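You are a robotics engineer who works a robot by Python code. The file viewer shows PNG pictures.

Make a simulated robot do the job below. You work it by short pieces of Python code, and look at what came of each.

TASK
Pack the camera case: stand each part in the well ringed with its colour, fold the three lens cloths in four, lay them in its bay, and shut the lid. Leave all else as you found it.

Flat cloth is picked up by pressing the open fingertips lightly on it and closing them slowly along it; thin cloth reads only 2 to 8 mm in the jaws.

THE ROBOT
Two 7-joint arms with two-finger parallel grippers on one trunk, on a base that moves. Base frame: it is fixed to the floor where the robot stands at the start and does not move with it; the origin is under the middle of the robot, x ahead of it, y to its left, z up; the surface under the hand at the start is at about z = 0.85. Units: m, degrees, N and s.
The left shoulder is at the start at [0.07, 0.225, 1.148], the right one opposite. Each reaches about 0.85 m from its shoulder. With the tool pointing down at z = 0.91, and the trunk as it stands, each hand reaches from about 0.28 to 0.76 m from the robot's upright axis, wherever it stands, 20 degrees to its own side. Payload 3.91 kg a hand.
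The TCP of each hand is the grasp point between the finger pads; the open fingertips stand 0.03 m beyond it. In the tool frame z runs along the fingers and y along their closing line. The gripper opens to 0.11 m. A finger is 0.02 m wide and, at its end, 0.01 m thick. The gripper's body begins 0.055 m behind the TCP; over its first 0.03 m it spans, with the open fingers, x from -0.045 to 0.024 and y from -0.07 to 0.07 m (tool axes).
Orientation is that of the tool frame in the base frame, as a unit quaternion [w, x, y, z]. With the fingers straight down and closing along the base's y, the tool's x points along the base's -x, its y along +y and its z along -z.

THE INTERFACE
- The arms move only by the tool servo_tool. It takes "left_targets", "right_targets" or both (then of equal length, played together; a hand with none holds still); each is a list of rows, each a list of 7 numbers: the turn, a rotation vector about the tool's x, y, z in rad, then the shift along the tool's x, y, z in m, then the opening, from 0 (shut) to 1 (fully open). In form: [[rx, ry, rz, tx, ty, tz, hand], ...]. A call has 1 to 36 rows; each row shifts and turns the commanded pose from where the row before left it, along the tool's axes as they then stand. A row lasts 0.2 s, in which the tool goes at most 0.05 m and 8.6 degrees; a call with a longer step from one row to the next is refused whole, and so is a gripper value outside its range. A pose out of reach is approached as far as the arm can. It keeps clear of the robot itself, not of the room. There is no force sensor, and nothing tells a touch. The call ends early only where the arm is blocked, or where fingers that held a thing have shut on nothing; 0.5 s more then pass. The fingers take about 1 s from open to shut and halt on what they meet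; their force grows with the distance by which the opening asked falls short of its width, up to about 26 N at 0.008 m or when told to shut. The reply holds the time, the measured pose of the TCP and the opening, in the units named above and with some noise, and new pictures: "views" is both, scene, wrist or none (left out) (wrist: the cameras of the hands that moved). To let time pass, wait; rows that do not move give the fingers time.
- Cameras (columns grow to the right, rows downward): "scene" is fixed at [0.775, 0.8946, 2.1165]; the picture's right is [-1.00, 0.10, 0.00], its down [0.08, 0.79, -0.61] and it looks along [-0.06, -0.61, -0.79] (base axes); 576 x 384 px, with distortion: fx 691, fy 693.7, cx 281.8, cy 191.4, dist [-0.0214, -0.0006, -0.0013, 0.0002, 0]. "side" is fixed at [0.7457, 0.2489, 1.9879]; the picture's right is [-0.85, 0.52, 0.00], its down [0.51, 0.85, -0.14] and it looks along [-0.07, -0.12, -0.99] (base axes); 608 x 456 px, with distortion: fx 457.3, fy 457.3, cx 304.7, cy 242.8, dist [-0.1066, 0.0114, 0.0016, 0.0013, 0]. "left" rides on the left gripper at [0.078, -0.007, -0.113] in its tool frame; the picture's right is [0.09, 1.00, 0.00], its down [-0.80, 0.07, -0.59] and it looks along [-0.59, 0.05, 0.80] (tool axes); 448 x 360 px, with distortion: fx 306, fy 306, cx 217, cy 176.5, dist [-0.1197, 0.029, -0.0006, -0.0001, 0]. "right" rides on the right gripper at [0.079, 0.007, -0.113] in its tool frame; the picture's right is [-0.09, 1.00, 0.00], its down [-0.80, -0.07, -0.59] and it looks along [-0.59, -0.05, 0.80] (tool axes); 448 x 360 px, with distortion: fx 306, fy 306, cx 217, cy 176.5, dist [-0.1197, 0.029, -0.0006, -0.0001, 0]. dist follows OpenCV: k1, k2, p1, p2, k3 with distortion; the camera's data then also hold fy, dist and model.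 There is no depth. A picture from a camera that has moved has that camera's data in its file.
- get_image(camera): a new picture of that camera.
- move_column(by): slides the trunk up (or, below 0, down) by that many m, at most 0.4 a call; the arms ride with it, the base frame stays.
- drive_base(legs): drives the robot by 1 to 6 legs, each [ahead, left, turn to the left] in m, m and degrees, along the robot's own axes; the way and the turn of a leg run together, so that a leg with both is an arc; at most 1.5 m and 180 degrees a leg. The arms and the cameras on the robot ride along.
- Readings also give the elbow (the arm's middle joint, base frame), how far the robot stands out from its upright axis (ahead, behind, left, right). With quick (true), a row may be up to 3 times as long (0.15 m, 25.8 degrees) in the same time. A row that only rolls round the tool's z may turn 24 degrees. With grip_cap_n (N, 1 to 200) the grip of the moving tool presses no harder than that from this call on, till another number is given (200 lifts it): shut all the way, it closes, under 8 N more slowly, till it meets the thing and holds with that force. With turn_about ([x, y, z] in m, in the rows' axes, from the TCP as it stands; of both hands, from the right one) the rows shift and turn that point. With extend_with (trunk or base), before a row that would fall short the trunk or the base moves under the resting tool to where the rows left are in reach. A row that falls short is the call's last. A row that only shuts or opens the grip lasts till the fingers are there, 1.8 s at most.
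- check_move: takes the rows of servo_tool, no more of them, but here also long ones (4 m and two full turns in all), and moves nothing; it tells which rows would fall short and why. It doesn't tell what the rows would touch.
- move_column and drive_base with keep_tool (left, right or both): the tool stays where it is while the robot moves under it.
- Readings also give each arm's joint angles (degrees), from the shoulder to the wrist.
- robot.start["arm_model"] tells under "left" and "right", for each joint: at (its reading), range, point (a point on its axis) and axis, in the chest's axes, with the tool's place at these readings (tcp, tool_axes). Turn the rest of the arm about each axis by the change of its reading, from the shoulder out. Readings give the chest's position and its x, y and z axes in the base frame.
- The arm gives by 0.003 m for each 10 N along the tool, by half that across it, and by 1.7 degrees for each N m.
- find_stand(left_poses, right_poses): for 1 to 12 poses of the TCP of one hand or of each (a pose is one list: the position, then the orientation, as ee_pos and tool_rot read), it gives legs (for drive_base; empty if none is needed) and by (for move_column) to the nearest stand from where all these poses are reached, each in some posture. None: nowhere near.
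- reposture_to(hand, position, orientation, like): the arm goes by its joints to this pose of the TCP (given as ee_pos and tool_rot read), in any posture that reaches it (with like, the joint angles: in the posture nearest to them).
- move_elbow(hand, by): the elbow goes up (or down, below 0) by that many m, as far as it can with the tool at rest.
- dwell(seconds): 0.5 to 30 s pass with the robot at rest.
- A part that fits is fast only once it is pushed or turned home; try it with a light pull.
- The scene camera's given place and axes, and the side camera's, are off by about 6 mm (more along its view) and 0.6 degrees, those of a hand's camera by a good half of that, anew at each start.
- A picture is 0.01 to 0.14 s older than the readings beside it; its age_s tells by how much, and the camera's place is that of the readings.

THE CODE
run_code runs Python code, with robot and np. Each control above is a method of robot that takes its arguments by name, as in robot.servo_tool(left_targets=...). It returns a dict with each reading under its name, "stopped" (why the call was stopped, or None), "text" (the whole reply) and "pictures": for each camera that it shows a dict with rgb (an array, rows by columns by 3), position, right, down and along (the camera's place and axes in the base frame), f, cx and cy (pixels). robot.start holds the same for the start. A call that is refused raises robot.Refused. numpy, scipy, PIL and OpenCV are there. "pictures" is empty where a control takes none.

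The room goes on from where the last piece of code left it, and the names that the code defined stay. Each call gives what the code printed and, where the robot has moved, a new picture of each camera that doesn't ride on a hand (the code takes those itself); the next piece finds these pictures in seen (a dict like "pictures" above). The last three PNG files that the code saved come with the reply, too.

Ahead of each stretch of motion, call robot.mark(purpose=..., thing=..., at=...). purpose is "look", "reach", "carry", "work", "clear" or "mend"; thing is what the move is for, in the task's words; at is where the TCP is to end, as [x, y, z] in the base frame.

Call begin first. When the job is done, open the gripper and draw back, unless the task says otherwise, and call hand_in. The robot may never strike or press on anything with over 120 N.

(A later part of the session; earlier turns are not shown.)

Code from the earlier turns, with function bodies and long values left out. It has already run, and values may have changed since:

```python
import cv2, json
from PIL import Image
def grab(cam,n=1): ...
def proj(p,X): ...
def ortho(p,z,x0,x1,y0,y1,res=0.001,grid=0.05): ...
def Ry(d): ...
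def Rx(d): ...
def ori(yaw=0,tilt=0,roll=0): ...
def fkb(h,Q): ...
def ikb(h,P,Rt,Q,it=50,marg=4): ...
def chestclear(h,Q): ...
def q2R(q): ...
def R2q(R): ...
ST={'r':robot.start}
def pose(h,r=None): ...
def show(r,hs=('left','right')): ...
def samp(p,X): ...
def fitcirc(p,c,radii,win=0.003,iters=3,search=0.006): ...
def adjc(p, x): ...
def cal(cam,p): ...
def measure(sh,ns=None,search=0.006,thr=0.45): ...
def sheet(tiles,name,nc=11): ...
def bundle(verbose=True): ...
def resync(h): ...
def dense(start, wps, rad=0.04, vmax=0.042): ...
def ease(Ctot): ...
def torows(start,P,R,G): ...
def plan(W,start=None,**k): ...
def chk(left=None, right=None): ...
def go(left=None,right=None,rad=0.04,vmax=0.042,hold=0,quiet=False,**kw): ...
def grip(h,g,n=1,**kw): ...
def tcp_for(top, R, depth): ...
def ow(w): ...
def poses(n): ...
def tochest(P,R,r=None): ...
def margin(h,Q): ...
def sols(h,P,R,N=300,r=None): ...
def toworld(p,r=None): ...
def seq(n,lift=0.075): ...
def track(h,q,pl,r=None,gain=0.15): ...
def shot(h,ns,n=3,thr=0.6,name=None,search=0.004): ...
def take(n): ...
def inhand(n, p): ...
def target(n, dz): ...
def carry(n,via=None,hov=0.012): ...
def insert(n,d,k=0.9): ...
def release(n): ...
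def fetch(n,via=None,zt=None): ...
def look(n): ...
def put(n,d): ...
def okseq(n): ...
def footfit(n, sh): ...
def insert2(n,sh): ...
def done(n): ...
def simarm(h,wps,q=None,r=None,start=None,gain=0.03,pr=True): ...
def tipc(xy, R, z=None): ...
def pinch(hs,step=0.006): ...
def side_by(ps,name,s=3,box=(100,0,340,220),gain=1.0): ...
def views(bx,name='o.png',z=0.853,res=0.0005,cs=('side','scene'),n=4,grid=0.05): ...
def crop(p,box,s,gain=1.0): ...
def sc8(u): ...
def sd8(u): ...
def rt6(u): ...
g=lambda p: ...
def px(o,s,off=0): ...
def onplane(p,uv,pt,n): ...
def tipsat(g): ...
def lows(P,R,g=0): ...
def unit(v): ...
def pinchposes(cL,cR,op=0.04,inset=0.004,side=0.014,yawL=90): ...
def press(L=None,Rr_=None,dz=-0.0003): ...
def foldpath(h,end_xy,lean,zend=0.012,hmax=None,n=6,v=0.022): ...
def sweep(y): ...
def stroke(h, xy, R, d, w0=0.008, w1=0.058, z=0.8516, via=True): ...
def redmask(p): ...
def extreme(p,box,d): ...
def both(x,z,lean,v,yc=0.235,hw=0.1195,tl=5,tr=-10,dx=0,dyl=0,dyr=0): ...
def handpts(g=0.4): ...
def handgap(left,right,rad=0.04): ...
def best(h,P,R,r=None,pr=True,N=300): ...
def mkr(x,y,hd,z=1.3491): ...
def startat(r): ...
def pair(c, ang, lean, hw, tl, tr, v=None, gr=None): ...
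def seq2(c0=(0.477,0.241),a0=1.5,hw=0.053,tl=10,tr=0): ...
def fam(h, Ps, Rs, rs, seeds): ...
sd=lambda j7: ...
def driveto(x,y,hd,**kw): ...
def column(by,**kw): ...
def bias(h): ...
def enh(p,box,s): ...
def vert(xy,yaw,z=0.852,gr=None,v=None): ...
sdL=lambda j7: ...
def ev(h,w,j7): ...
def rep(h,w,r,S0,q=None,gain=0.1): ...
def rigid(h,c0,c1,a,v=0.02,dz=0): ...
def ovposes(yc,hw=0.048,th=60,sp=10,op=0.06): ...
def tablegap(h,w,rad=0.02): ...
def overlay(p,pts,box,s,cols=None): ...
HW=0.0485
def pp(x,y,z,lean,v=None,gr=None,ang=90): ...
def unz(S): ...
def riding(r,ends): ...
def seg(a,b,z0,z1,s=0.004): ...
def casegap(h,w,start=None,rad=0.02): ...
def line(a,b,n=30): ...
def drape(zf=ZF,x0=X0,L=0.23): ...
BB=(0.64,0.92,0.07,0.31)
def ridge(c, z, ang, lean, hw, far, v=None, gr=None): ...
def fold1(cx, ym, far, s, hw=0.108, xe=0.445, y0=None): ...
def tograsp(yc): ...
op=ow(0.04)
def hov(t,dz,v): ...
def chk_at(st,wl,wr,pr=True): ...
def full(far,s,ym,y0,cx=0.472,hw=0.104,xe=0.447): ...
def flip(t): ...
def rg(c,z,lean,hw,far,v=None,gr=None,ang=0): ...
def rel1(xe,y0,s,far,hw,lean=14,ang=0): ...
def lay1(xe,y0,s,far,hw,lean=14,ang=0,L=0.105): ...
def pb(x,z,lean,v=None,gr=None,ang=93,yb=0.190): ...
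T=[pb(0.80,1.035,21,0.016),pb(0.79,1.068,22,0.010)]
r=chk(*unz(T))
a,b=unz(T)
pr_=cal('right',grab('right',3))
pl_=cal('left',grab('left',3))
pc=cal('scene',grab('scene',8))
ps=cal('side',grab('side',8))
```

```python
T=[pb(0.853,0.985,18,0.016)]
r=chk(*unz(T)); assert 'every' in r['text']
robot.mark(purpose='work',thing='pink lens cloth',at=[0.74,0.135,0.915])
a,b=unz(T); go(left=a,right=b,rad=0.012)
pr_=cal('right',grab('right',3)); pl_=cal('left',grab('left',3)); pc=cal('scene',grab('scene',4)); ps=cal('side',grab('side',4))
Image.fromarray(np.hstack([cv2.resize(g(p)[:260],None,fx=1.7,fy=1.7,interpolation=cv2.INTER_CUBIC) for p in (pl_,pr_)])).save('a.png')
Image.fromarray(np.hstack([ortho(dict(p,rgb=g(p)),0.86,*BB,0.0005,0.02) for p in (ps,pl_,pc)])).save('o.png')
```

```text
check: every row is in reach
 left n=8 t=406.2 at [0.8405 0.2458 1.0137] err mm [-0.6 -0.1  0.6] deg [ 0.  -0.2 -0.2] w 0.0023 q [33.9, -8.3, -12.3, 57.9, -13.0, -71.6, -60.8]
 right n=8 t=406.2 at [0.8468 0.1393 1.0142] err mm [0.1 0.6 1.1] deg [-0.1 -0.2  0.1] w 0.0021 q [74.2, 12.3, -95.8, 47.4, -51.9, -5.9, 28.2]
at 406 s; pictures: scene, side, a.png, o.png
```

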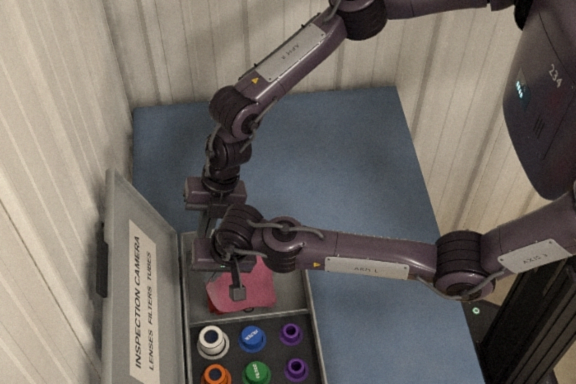

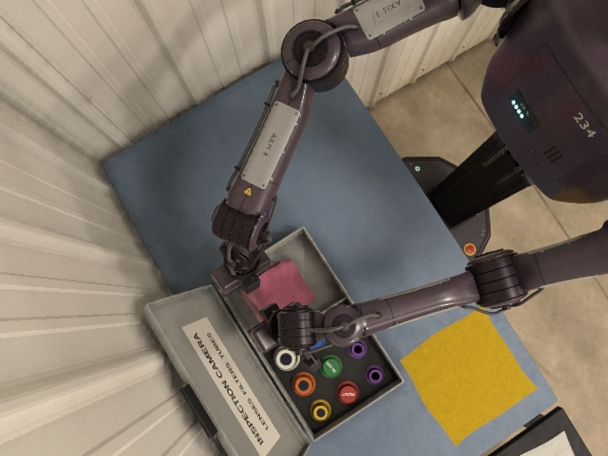

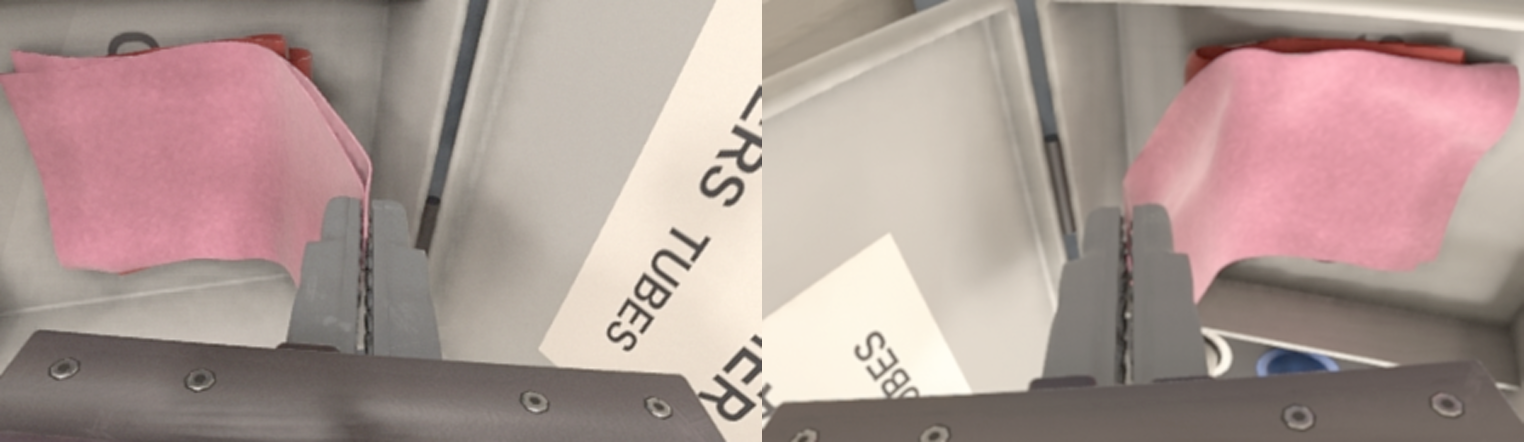

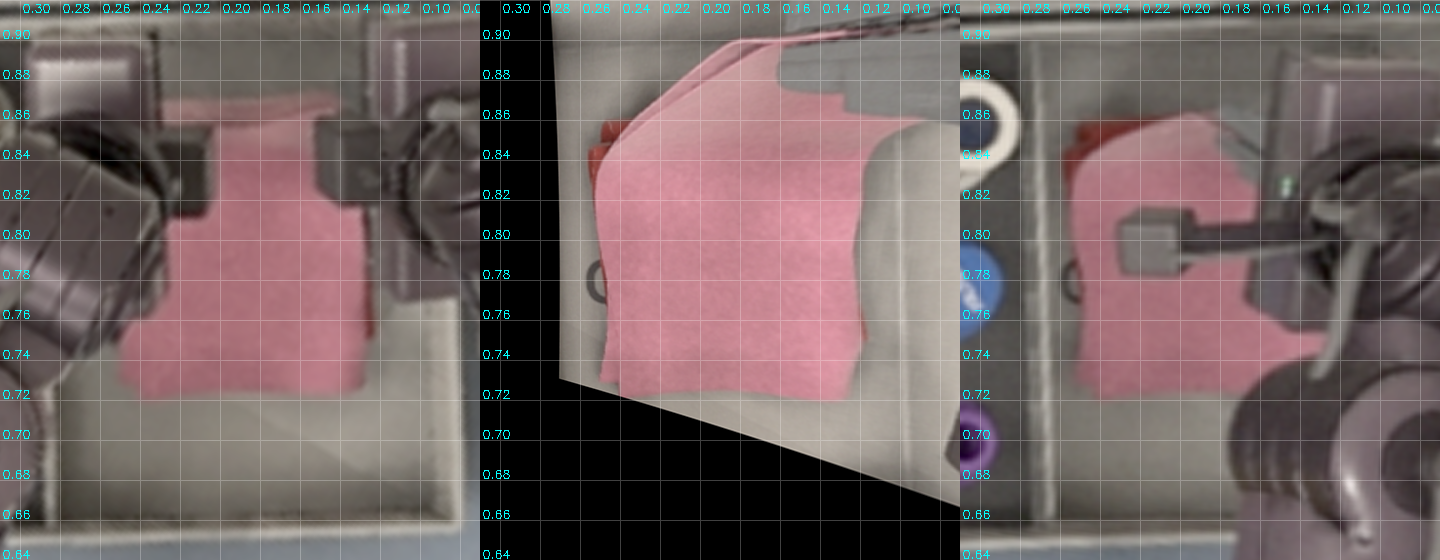

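```python
B=[pair([0.797,0.190,0.936],92,15,HW,10,10,0.014),pair([0.743,0.188,0.884],90.5,12,HW,10,10,0.010)]
bl_,br_=unz(B); r=chk(bl_,br_); print(casegap('left',bl_),casegap('right',br_)); assert 'every' in r['text']
go(left=bl_,right=br_,rad=0.015)
pr_=cal('right',grab('right',3)); pl_=cal('left',grab('left',3)); pc=cal('scene',grab('scene',4)); ps=cal('side',grab('side',4))
Image.fromarray(np.hstack([cv2.resize(g(p)[:260],None,fx=1.7,fy=1.7,interpolation=cv2.INTER_CUBIC) for p in (pl_,pr_)])).save('a.png')
Image.fromarray(np.hstack([ortho(dict(p,rgb=g(p)),0.865,*BB,0.0005,0.02) for p in (ps,pl_,pc)])).save('o.png')
```

```text
check: every row is in reach
(array([0.07 , 0.069, 0.066, 0.059, 0.052, 0.047, 0.043, 0.04 , 0.038, 0.037, 0.036, 0.034, 0.028, 0.025]), np.float64(0.057)) (array([0.061, 0.053, 0.046, 0.04 , 0.035, 0.032, 0.031, 0.029, 0.028, 0.027, 0.026, 0.025, 0.024, 0.023]), np.float64(0.055))
 left n=14 t=409.5 at [0.7358 0.2421 0.9134] err mm [-0.6  0.4  0.5] deg [ 0.2 -0.2 -0.1] w 0.0023 q [17.6, -5.7, -15.9, 65.6, -14.9, -68.7, -59.3]
 right n=14 t=409.5 at [0.7363 0.1353 0.9142] err mm [-1.   1.1  1.3] deg [0.1 0.1 0.2] w 0.0021 q [63.4, 19.8, -98.6, 62.6, -46.5, -13.7, 35.6]
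at 410 s; pictures: scene, side, a.png, o.png
```

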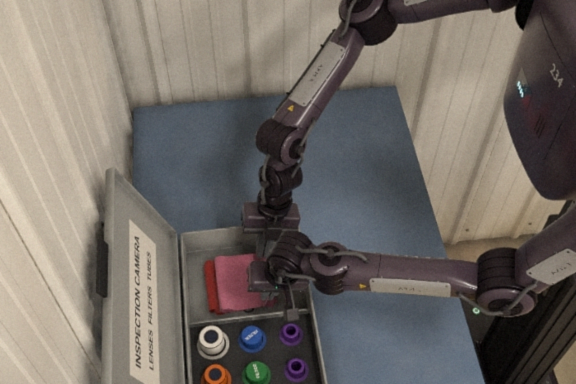

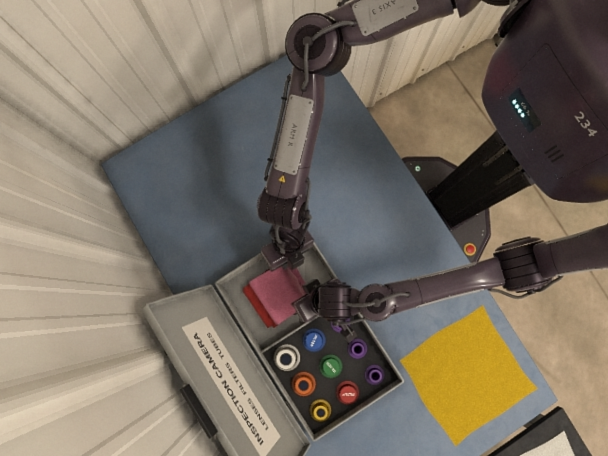

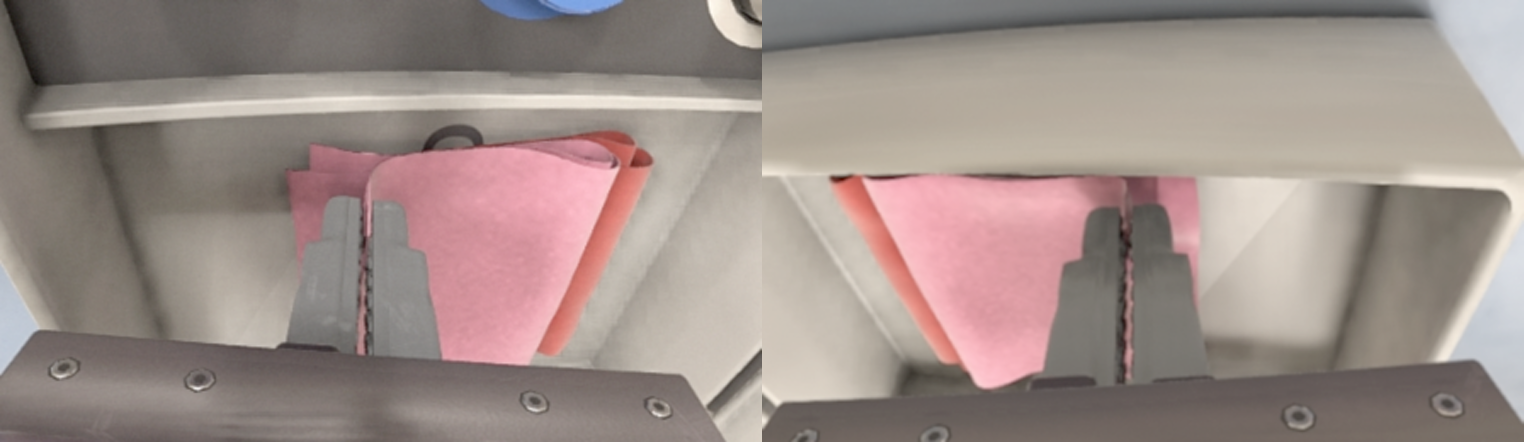

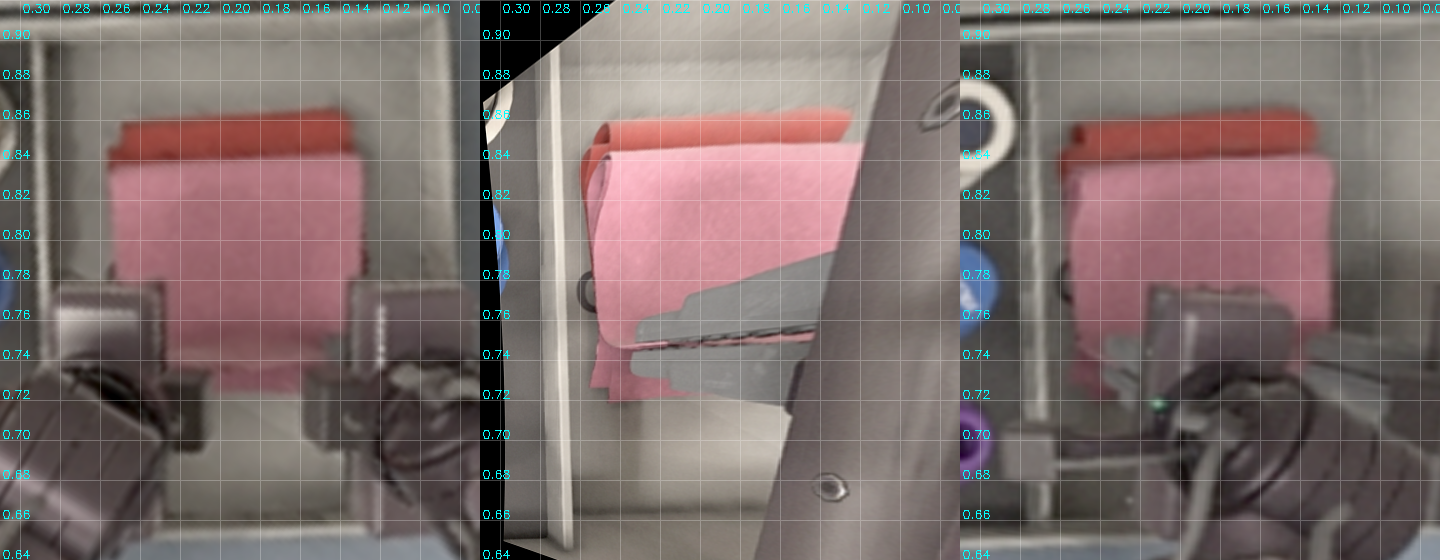

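```python
def release(x,y,z,ang):
    return [pair([x-0.006,y,z+0.001],ang,12,HW,10,10,0.003,ow(0.022)),pair([x-0.022,y,z+0.008],ang,12,HW,10,10,0.006,ow(0.026)),pair([x-0.026,y,z+0.08],ang,16,HW+0.004,10,10,0.025),pair([0.64,y+0.02,z+0.125],90,22,HW+0.04,10,10,0.035)]
wl,wr=unz(release(0.743,0.188,0.884,90.5)); r=chk(wl,wr); print(casegap('left',wl,rad=0.008),casegap('right',wr,rad=0.008)); assert 'every' in r['text']
robot.mark(purpose='clear',thing='pink lens cloth',at=[float(v) for v in wr[-1][0]])
go(left=wl,right=wr,rad=0.008); print(ST['r']['right_elbow'])
pr_=cal('right',grab('right',3)); pl_=cal('left',grab('left',3))
Image.fromarray(np.hstack([cv2.resize(g(p)[:260],None,fx=1.7,fy=1.7,interpolation=cv2.INTER_CUBIC) for p in (pl_,pr_)])).save('a.png')
S=views(BB,'o.png',z=0.868,res=0.0004,grid=0.02,n=6)
S=views((0.30,0.68,0.44,0.82),'b.png',z=0.851,res=0.0006,grid=0.02,n=6,cs=('side',))
```

```text
check: every row is in reach
(array([0.025, 0.025, 0.027, 0.031, 0.027, 0.025, 0.029, 0.037, 0.043, 0.055, 0.073, 0.084]), np.float64(0.116)) (array([0.023, 0.024, 0.024, 0.024, 0.025, 0.022, 0.025, 0.031, 0.041, 0.053, 0.074, 0.086]), np.float64(0.12))
 left n=12 t=412.6 at [0.6288 0.3021 1.0366] err mm [-0.1  0.4  0.2] deg [ 0.1 -0.1 -0. ] w 0.0244 q [-10.3, -1.0, -11.3, 115.3, -19.6, -81.3, -61.5]
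 right n=12 t=412.6 at [0.6288 0.1145 1.0372] err mm [-0.1  0.2  0.8] deg [-0.1  0.2 -0. ] w 0.0242 q [68.4, 43.7, -95.6, 112.2, -54.1, -36.6, 53.5]
[0.463, -0.2111, 1.347]
at 413 s; pictures: scene, side, a.png, o.png, b.png
```

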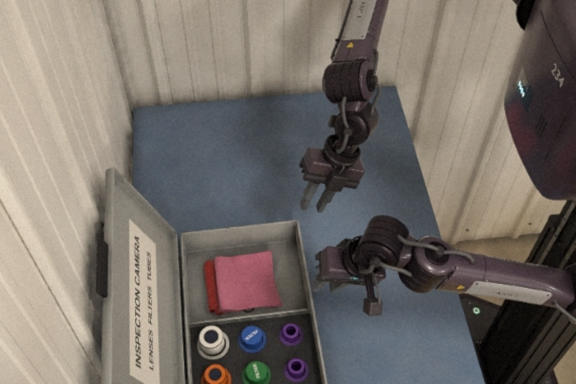

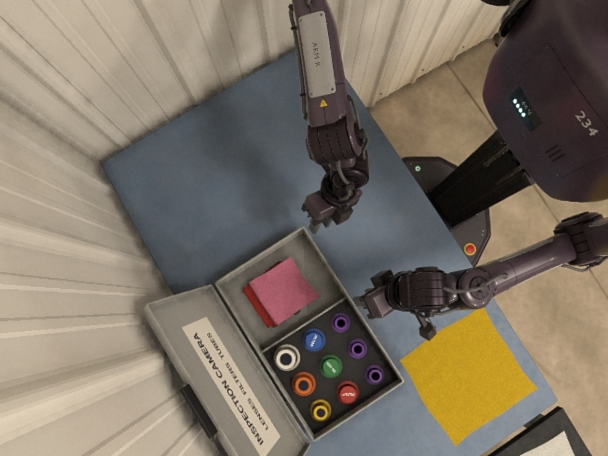

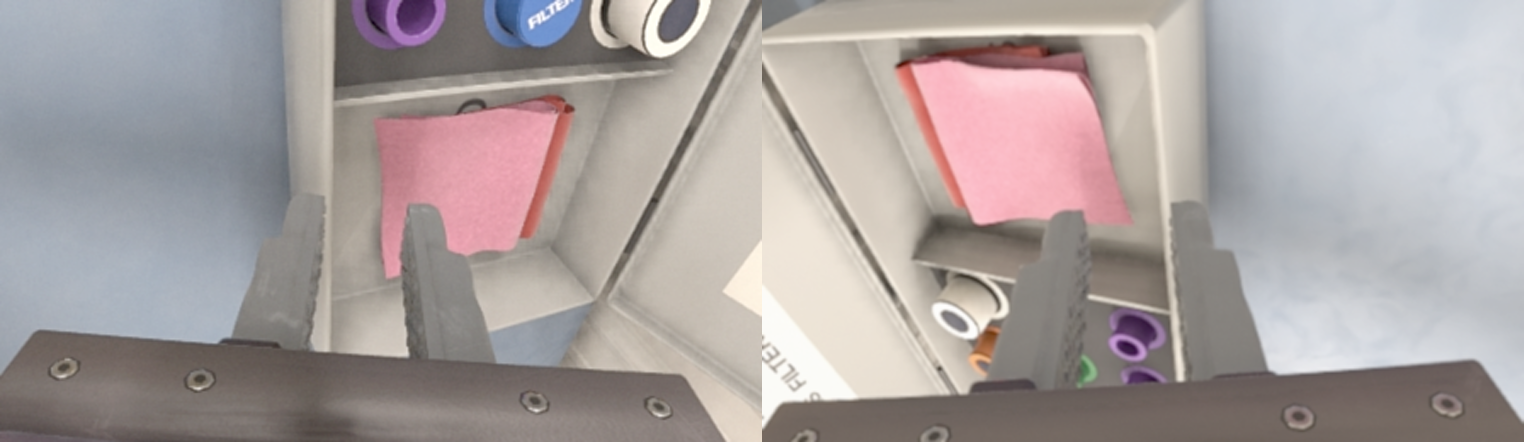

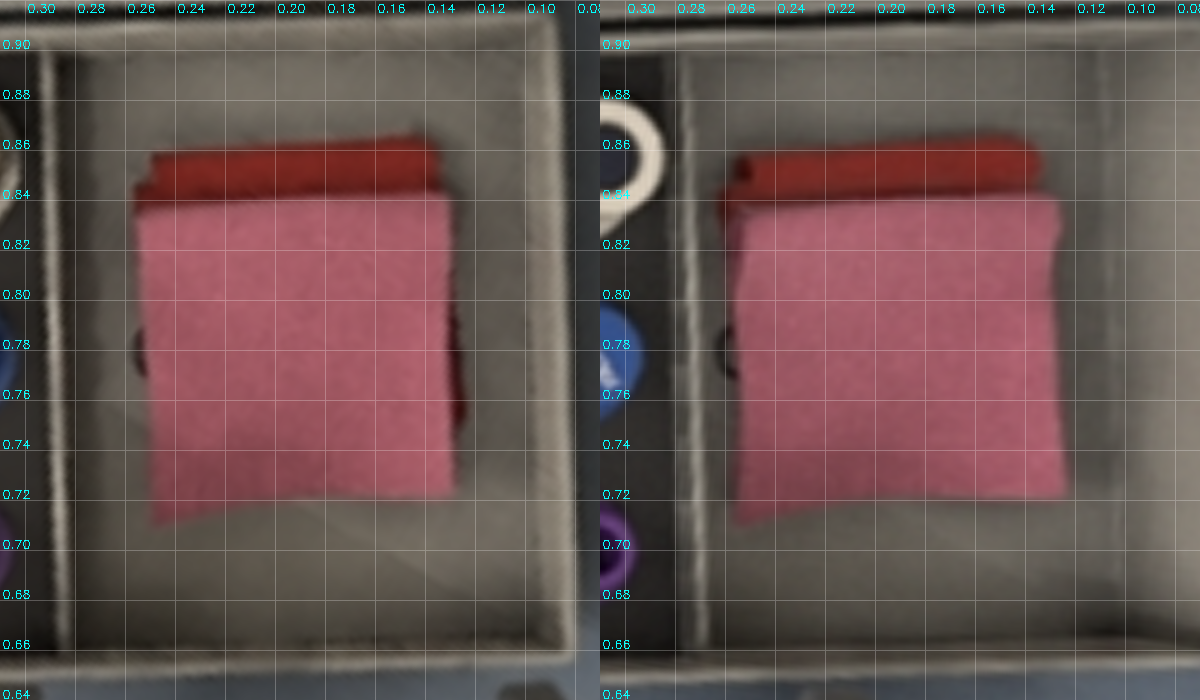

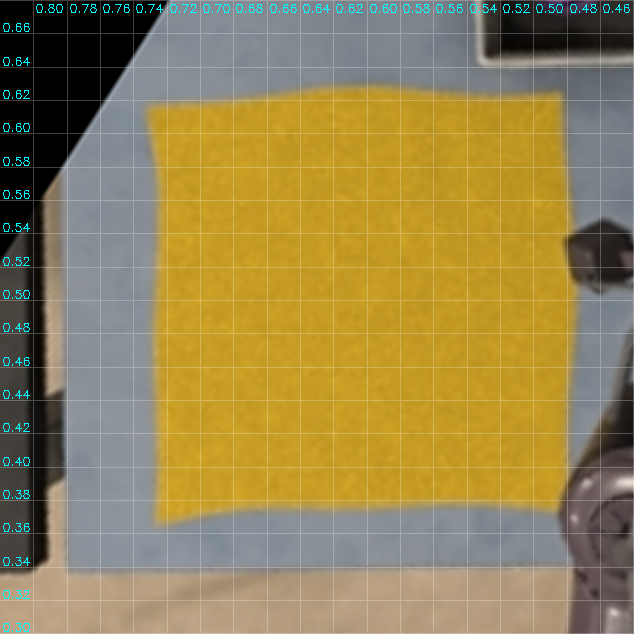

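```python
def yseq(cx=0.492,ym=0.6045,hw=0.099,xe=0.436,y0=0.50,lean=12,ang=0.8):
    F=[rg((cx,ym),0.875,0,hw,'left',ang=ang),rg((cx,ym),0.85,0,hw,'left',ang=ang),rg((cx-0.005,ym-0.01),0.935,0,hw,'left',ang=ang)]+lay1(xe,y0,1,'left',hw,lean,ang)+rel1(xe,y0,1,'left',hw,lean,ang)
    fl,fr=unz(F); yc=y0+0.051
    pre=pair([0.30,yc,0.856],91,60,HW+0.003,10,10); at=pair([0.332,yc,0.8565],91,60,HW,10,10); m=pair([0.315,yc,0.905],91,38,0.09,10,8)
    wl=[([0.55,0.63,0.97],Ry(-8)@ori(-140,4),op)]+fl+[([0.45,yc+0.10,0.95],Ry(-10)@ori(-128,5),ow(0.05)),m[0],pre[0],at[0]]
    wr=[([0.42,0.53,0.96],Ry(-8)@ori(35,4),op)]+fr+[([0.325,yc-0.03,0.945],Ry(-10)@ori(42,3),ow(0.05)),m[1],pre[1],at[1]]
    return wl,wr
for st,y0 in [((0.027,0.545,0,1.433),0.50),((0.02,0.55,0,1.433),0.50),((0.027,0.56,0,1.433),0.515),((0.027,0.545,-5,1.433),0.50),((0.027,0.53,3,1.433),0.50)]:
    print(y0,end=' '); chk_at(st,*yseq(y0=y0))
r=mkr(0.027,0.545,0,1.433); wl,wr=yseq()
o,W=rep('left',wl,r,startat(r)); print(W[::8,3].round(2)); print(proj(cal('side',grab('side')),W[::8,3]).round())
o,W=rep('right',wr,r,startat(r))
```

```text
0.5 (0.027, 0.545, 0, 1.433) every row is in reach
0.5 (0.02, 0.55, 0, 1.433) every row is in reach
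0.515 (0.027, 0.56, 0, 1.433) every row is in reach
0.5 (0.027, 0.545, -5, 1.433) right hand would fall short: row 9, 12 (row 9: the arm would meet the robot's body; short by 0.017 m and 0.0 degrees)
0.5 (0.027, 0.53, 3, 1.433) every row is in reach
   left err 0.0001 margin [41.  8. 83. 26. 14. 23. 53.] elbow y 0.68 0.95 chest 0.065 end [-21.  23. -63.  87.  51.  -3. -63.] wrist [0.143 0.634 0.965]
[[ 0.07  0.75  1.13]
 [ 0.23  0.75  1.16]
 [ 0.29  0.74  1.21]
 [ 0.26  0.7   1.19]
 [ 0.24  0.76  1.17]
 [ 0.22  0.76  1.16]
 [ 0.06  0.84  1.14]
 [-0.01  0.9   1.19]]
[[722. 339.]
 [679. 385.]
 [669. 405.]
 [664. 372.]
 [680. 396.]
 [682. 388.]
 [752. 374.]
 [806. 382.]]
   right err 0.0163 margin [98. 12.  1. 29.  1. 11.  1.] elbow y 0.13 0.4 chest 0.043 end [  45.   -6. -146.   80.  -83. -101.  137.] wrist [0.138 0.467 0.973]
at 413 s; pictures: scene, side
```

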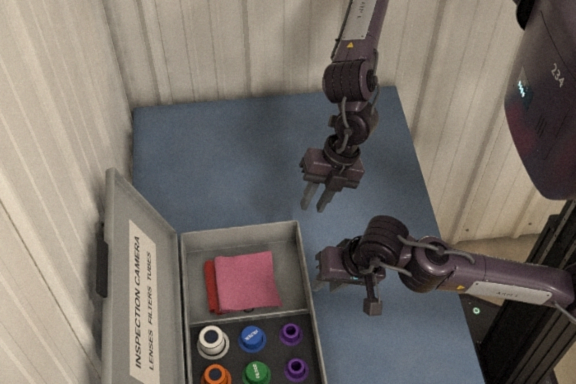

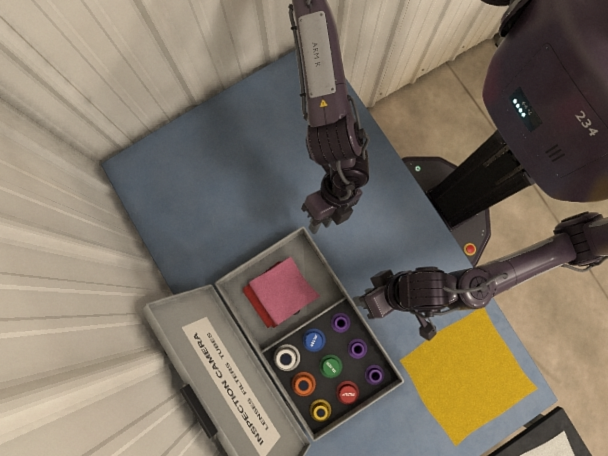

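```python
robot.mark(purpose='reach',thing='yellow lens cloth',at=[0.591,0.605,0.88])
driveto(0.025,0.545,0.5)
cx,ym,hw,ang=0.492,0.6045,0.099,0.8
aL,aR=rg((cx,ym),0.8499,0,hw,'left',ang=ang)
wl=[([0.55,0.63,0.97],Ry(-8)@ori(-140,4),op),hov(aL,0.025,0.03)]; wr=[([0.42,0.53,0.96],Ry(-8)@ori(35,4),op),hov(aR,0.025,0.03)]
r=chk(*yseq()); print(handgap(wl,wr).min()); assert 'every' in r['text']
go(left=wl,right=wr,rad=0.04)
pr_=cal('right',grab('right',3)); pl_=cal('left',grab('left',3)); BY=(0.30,0.66,0.44,0.78)
Image.fromarray(np.hstack([ortho(dict(p,rgb=g(p)),0.851,*BY,0.0005,0.02) for p in (pl_,pr_)])).save('o.png')
```

```text
base [0.0232, 0.5406, 0.4] None t 415.6
check: right hand would fall short: row 12 (row 12: joint 3 at its end (1 is at the shoulder); short by 0.012 m and 8.0 degrees; another posture of the arm reaches the last pose; with extend_with the robot looks for a place from which the rows are in reach)
0.071
Traceback (most recent call last):
  File "code153", line 6, in <module>
    r=chk(*yseq()); print(handgap(wl,wr).min()); assert 'every' in r['text']
                                                        ^^^^^^^^^^^^^^^^^^^^
AssertionError
at 416 s; pictures: scene, side
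```

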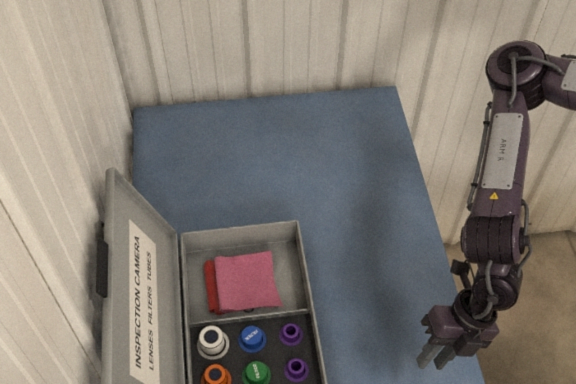

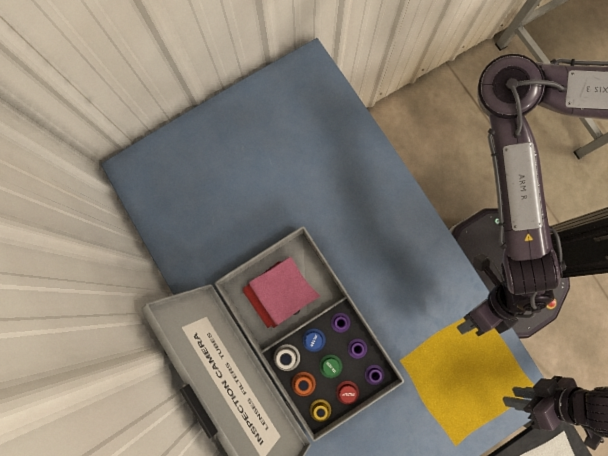

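```python
L_,R_=yseq(); yc=0.551
R_[-4]=([0.315,yc-0.06,0.945],Ry(-5)@ori(50,20),ow(0.05)); R_[-3]=pair([0.305,yc,0.905],91,35,0.10,8,30)[1]
r=chk(L_,R_); assert 'every' in r['text']
go(left=wl,right=wr,rad=0.04)
pr_=cal('right',grab('right',3)); pl_=cal('left',grab('left',3)); BY=(0.30,0.66,0.44,0.78)
Image.fromarray(np.hstack([ortho(dict(p,rgb=g(p)),0.851,*BY,0.0005,0.02) for p in (pl_,pr_)])).save('o.png')
```

```text
check: every row is in reach
 left n=14 t=419.6 at [0.5916 0.6054 0.904 ] err mm [ 0.6 -0.5 -0.9] deg [-0.1 -0.   0. ] w 0.0403 q [39.7, -3.4, -25.8, 36.9, -42.0, -69.4, -117.1]
 right n=14 t=419.6 at [0.3944 0.6023 0.9043] err mm [ 1.4 -0.8 -0.6] deg [-0.2 -0.  -0.1] w 0.0391 q [44.7, 3.3, -81.1, 68.1, -74.0, -43.4, 144.4]
at 420 s; pictures: scene, side, o.png
```

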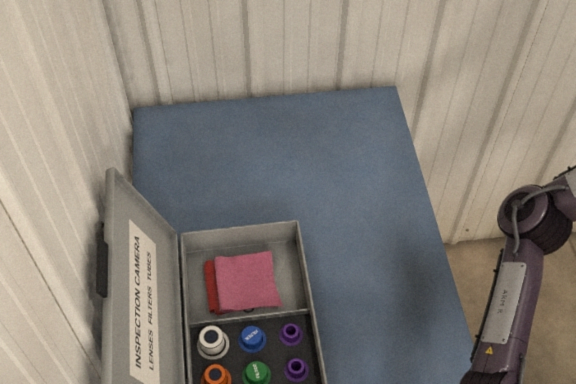

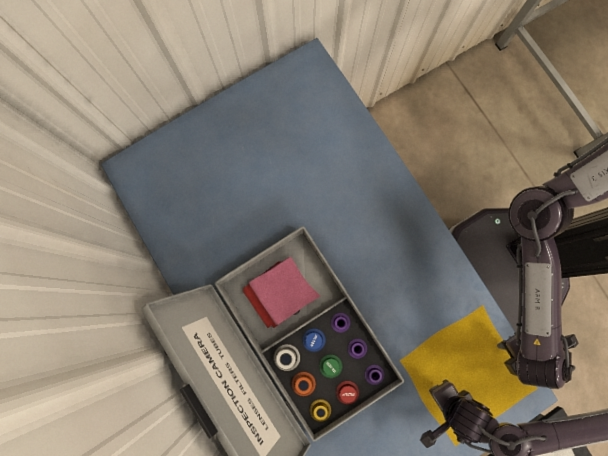

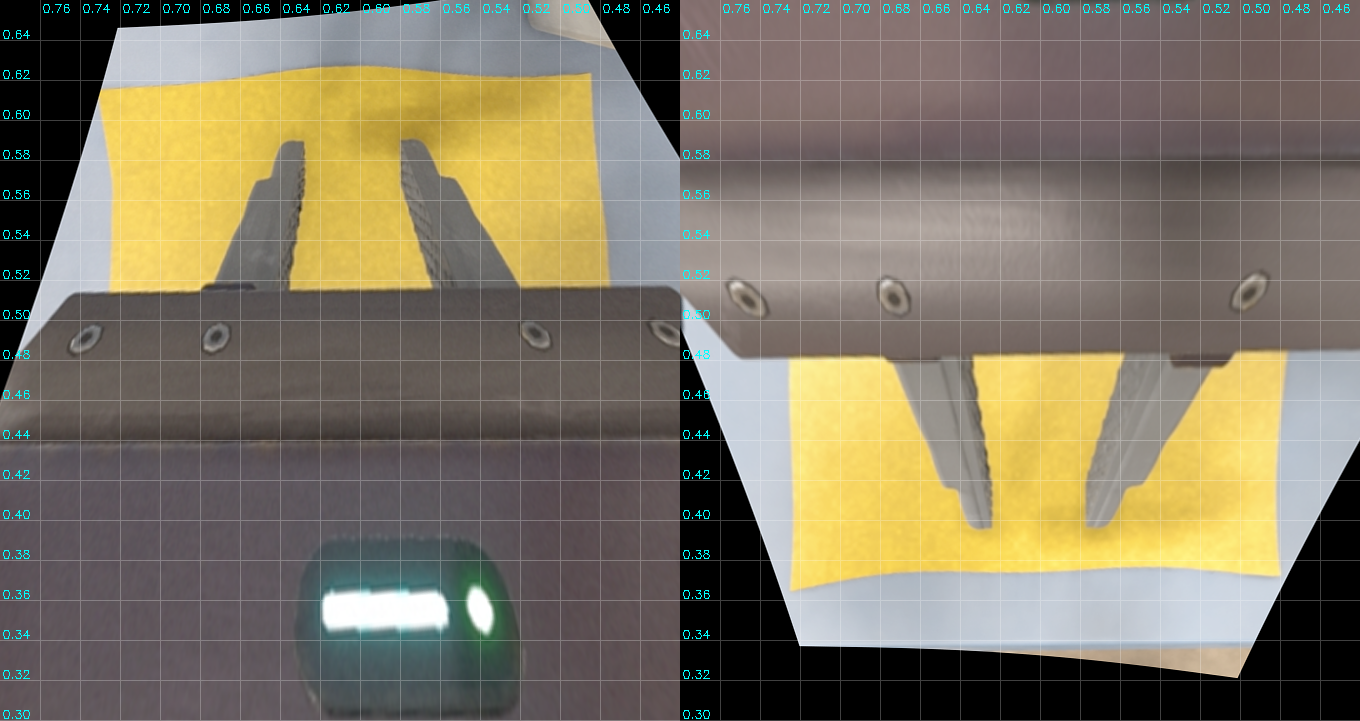

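```python
ym=0.6032
aL,aR=rg((cx,ym),0.8499,0,hw,'left',ang=ang)
go(left=[hov(aL,0.006,0.012),hov(aL,0,0.004)],right=[hov(aR,0.006,0.012),hov(aR,0,0.004)],rad=0.002)
pinch(['left','right'],step=0.005)
pr_=cal('right',grab('right',3)); pl_=cal('left',grab('left',3))
Image.fromarray(np.hstack([ortho(dict(p,rgb=g(p)),0.851,*BY,0.0005,0.02) for p in (pl_,pr_)])).save('o.png')
```

```text
left n=5 t=421.5 at [0.5928 0.6036 0.8812] err mm [ 1.8 -1.   1.3] deg [0. 0. 0.] w 0.0396 q [42.5, -5.2, -28.5, 28.0, -36.2, -63.6, -121.5]
 right n=5 t=421.5 at [0.3946 0.6012 0.8812] err mm [ 1.6 -0.6  1.3] deg [-0.1 -0.   0. ] w 0.0391 q [43.6, 2.7, -82.7, 64.2, -68.7, -42.6, 139.7]
 pinch left w 0.0018 err [ 1.5 -1.   1.3] t 425.1 None
 pinch right w 0.0018 err [ 1.6 -0.1  1.3] t 425.1 None
at 425 s; pictures: scene, side, o.png
```

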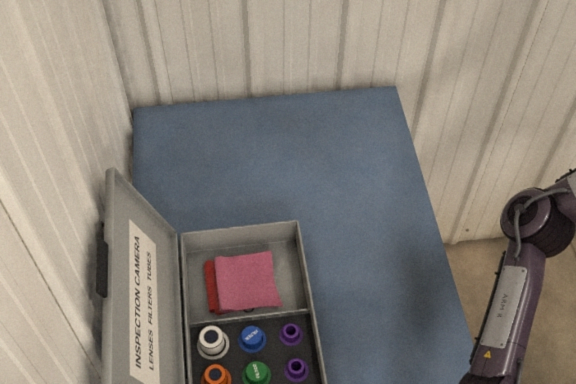

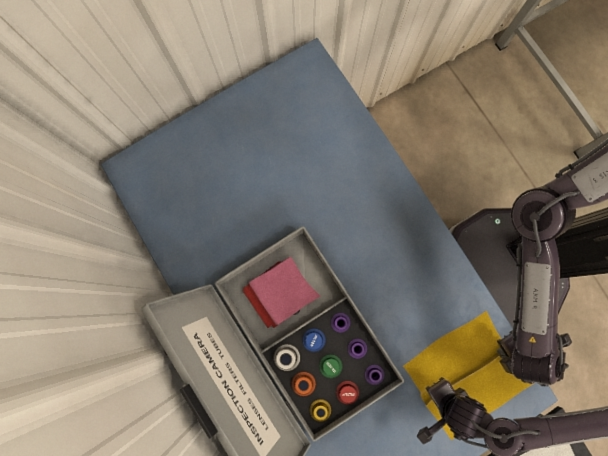

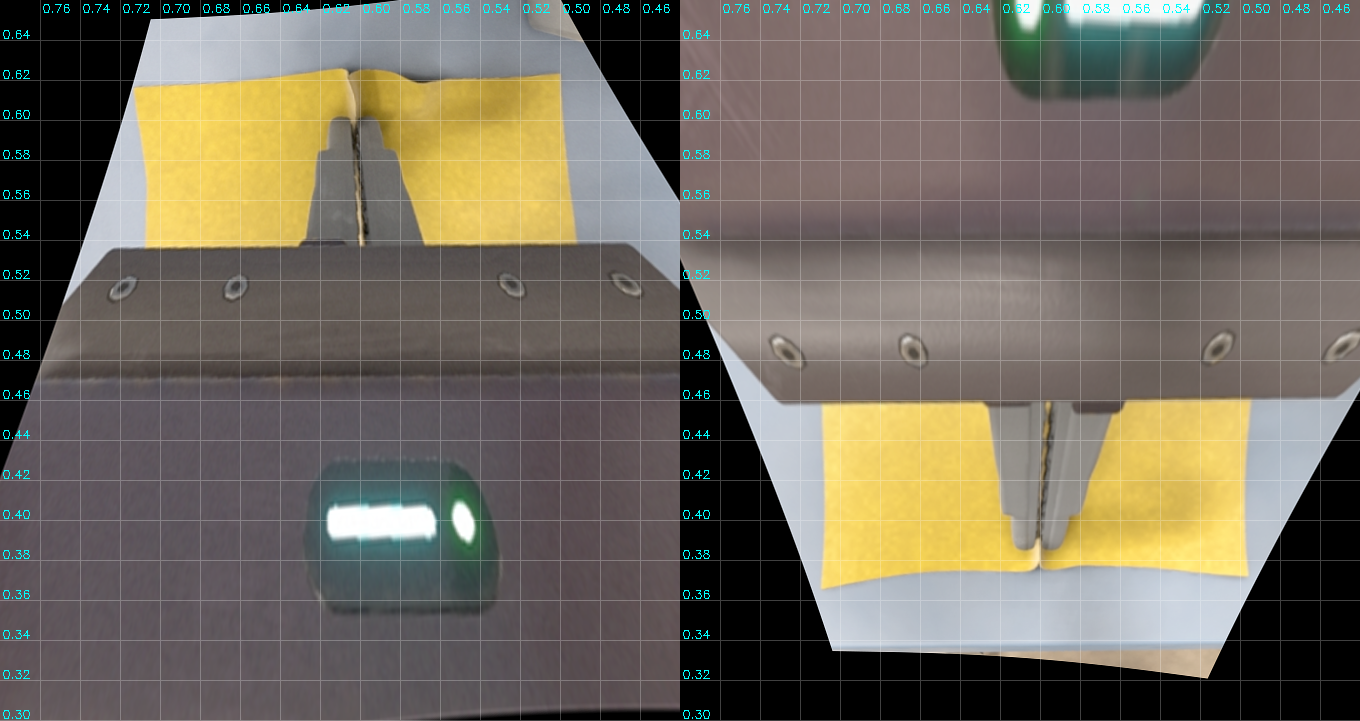

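```python
xe=0.4365; y0=0.50; lean=12
up=[rg((cx,ym),0.868,0,hw,'left',0.008,ang=ang),rg((cx-0.006,ym-0.008),0.935,0,hw,'left',0.02,ang=ang),rg((cx-0.022,ym-0.05),0.974,0,hw,'left',0.022,ang=ang)]
Ly=lay1(xe,y0,1,'left',hw,lean,ang,L=0.107); R1=rel1(xe,y0+0.002,1,'left',hw,lean,ang)
r=chk(*unz(up+Ly+R1)); assert 'every' in r['text']
robot.mark(purpose='work',thing='yellow lens cloth',at=[float(v) for v in Ly[-1][0][0]])
a,b=unz(up+Ly[:1]); r=go(left=a,right=b,rad=0.025)
assert min(r['left_grip_width'],r['right_grip_width'])>0.001
p0=[grab(h,1) for h in ('left','right')]
a,b=unz(Ly[1:]); go(left=a,right=b,rad=0.012)
pr_=cal('right',grab('right',3)); pl_=cal('left',grab('left',3))
Image.fromarray(np.vstack([np.hstack([cv2.resize(g(p)[:220],None,fx=1.6,fy=1.6,interpolation=cv2.INTER_CUBIC) for p in pp]) for pp in (p0,(pl_,pr_))])).save('a.png')
BY=(0.28,0.62,0.44,0.68)
Image.fromarray(np.hstack([ortho(dict(p,rgb=g(p)),0.852,*BY,0.0005,0.02) for p in (pl_,pr_,cal('side',grab('side',4)))])).save('o.png')
```

```text
check: every row is in reach
 left n=13 t=429.6 at [0.5361 0.4804 1.0041] err mm [ 0.6 -1.   0.1] deg [ 0.  -0.1 -0.1] w 0.0018 q [49.5, -12.5, -39.4, 40.0, -81.5, -68.0, -63.2]
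 right n=13 t=429.6 at [0.338  0.4775 1.003 ] err mm [ 0.5 -1.1 -1. ] deg [ 0.   0.  -0.1] w 0.0018 q [68.2, 28.5, -101.6, 113.0, -76.8, -26.5, 173.2]
 left n=14 t=433.4 at [0.5353 0.6041 0.8964] err mm [-0.1  0.5  0.1] deg [-0.1 -0.2 -0.1] w 0.0018 q [36.3, 9.8, -41.7, 52.2, -64.8, -45.5, -86.2]
 right n=14 t=433.4 at [0.3378 0.6014 0.8957] err mm [ 0.4  0.5 -0.6] deg [-0.2  0.1  0.2] w 0.0018 q [54.6, -8.6, -105.2, 65.4, -79.7, -30.9, 168.9]
at 433 s; pictures: scene, side, a.png, o.png
```

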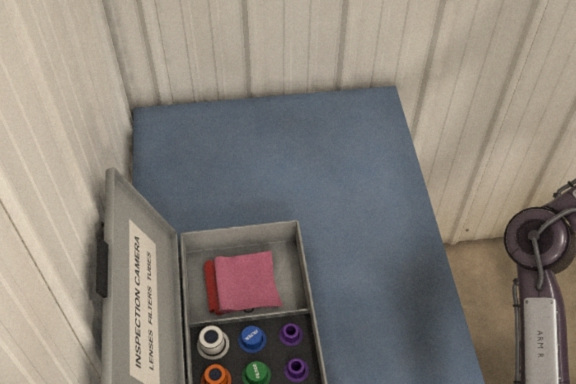

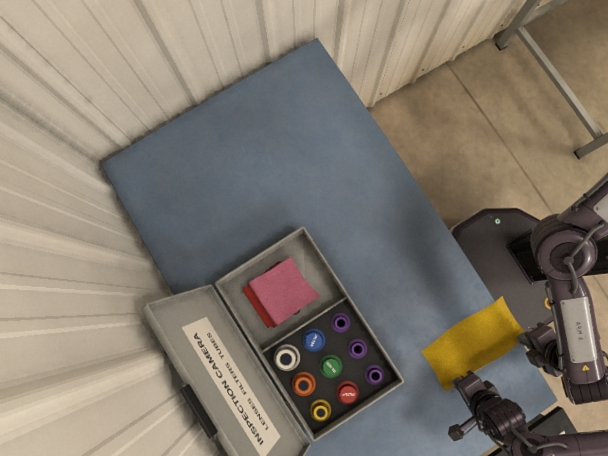

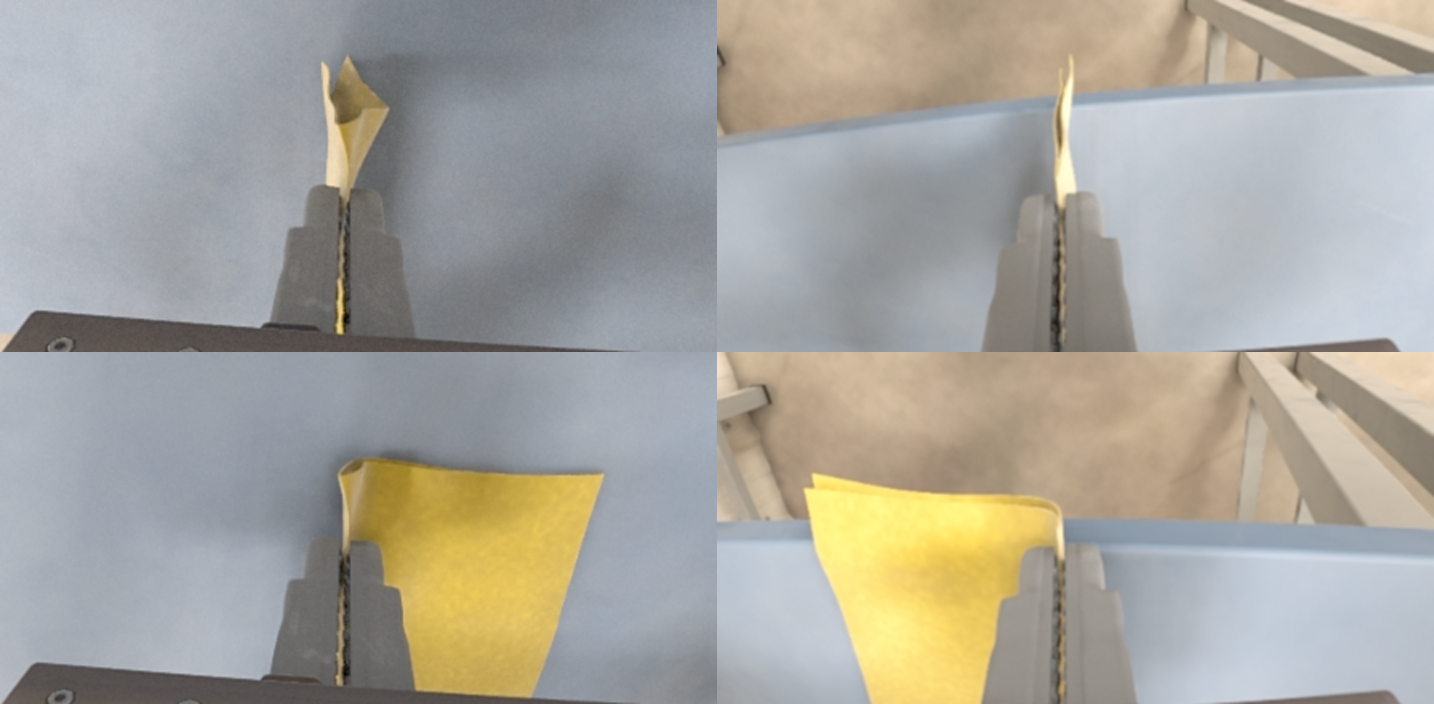

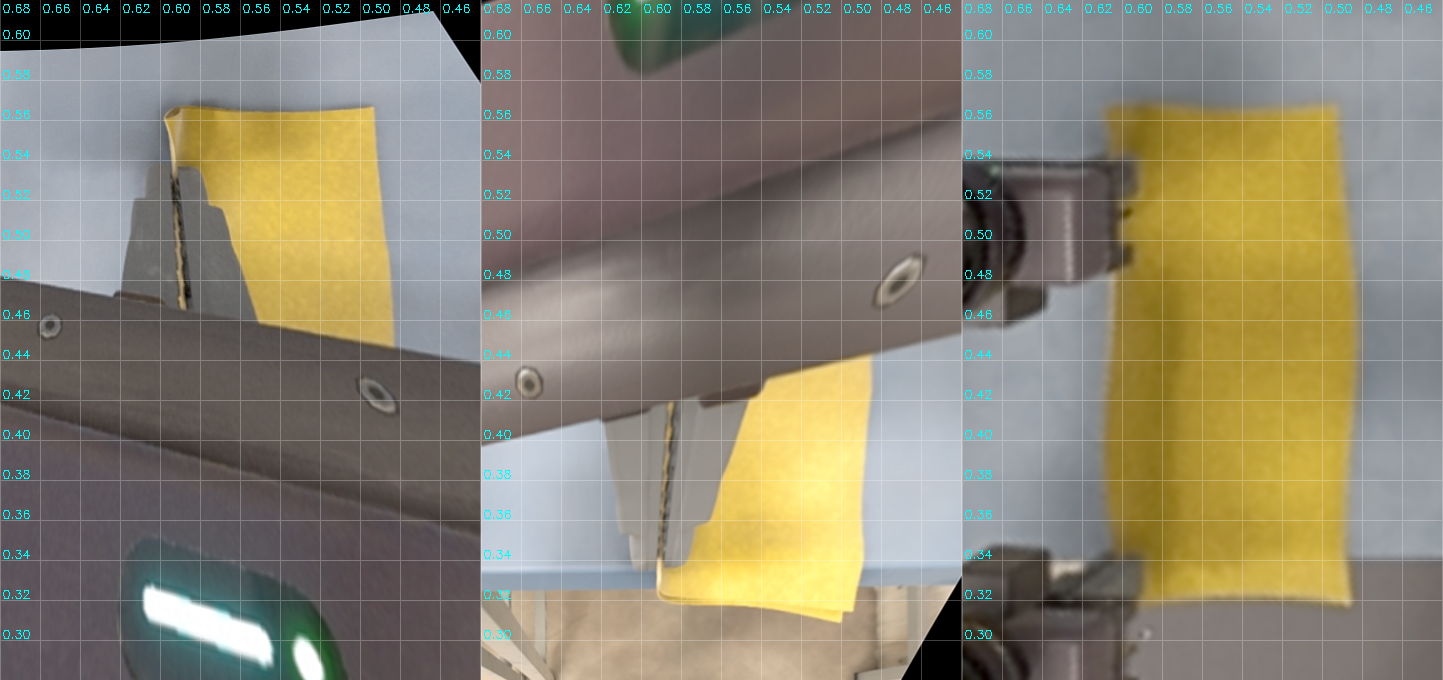

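```python
a,b=unz(R1); yc=0.552
pre=pair([0.298,yc,0.856],91,60,HW+0.003,10,10,0.025,ow(0.076)); at=pair([0.332,yc,0.8565],91,60,HW,10,10)
wl=a+[([0.45,yc+0.10,0.95],Ry(-10)@ori(-128,5),ow(0.05)),pair([0.315,yc,0.905],91,38,0.09,10,8)[0],pre[0]]
wr=b+[([0.315,yc-0.06,0.945],Ry(-5)@ori(50,20),ow(0.05)),pair([0.305,yc,0.905],91,35,0.10,8,30)[1],pre[1]]
print(handgap(wl+[at[0]],wr+[at[1]],0.02).min(),tablegap('left',wl).min(),tablegap('right',wr).min()); r=chk(wl+[at[0]],wr+[at[1]])
assert 'every' in r['text']
robot.mark(purpose='clear',thing='yellow lens cloth',at=[float(v) for v in a[-1][0]])
go(left=a,right=b,rad=0.008)
p0=[grab(h,2) for h in ('left','right')]
robot.mark(purpose='reach',thing='yellow lens cloth',at=[float(v) for v in at[0][0]])
go(left=wl[3:],right=wr[3:],rad=0.03)
pr_=cal('right',grab('right',4)); pl_=cal('left',grab('left',4)); print(ST['r']['left_elbow'])
ys=np.arange(0.42,0.72,0.01); E1=np.c_[0.3365-0.012*(ys-0.55),ys,np.full_like(ys,0.850)]
Image.fromarray(np.hstack([overlay(pl_,[E1],(150,0,350,220),3),overlay(pr_,[E1],(90,0,290,220),3)])).save('a.png')
S=views(BY,'o.png',res=0.0004,n=6,grid=0.02,z=0.85,cs=('side',))
Image.fromarray(np.hstack([cv2.resize(g(p)[:220],None,fx=1.6,fy=1.6,interpolation=cv2.INTER_CUBIC) for p in p0])).save('b.png')
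```

```text
0.038 0.012 0.012
check: every row is in reach
 left n=7 t=436.1 at [0.5363 0.6215 0.9451] err mm [ 0.8 -0.4  0.2] deg [-0.2  0.1 -0.2] w 0.0267 q [38.4, 9.5, -38.2, 57.8, -79.2, -55.9, -73.8]
 right n=7 t=436.1 at [0.3376 0.6184 0.9448] err mm [ 0.1 -0.7 -0.1] deg [-0.1  0.1 -0.1] w 0.0244 q [57.6, -3.0, -99.2, 78.4, -81.3, -31.0, 172.9]
 left n=20 t=441.1 at [0.2716 0.6075 0.8703] err mm [ 0.2 -0.8 -0.5] deg [-0.1  0.2 -0.2] w 0.0761 q [-12.7, 26.4, -80.9, 85.1, 63.4, -8.8, -55.8]
 right n=20 t=441.1 at [0.2733 0.4936 0.8706] err mm [-0.1 -1.3 -0.2] deg [0.1 0.1 0. ] w 0.0761 q [14.4, 22.1, -122.0, 79.5, 83.3, -34.3, -40.9]
[0.032, 0.887, 1.162]
at 441 s; pictures: scene, side, a.png, o.png, b.png
```

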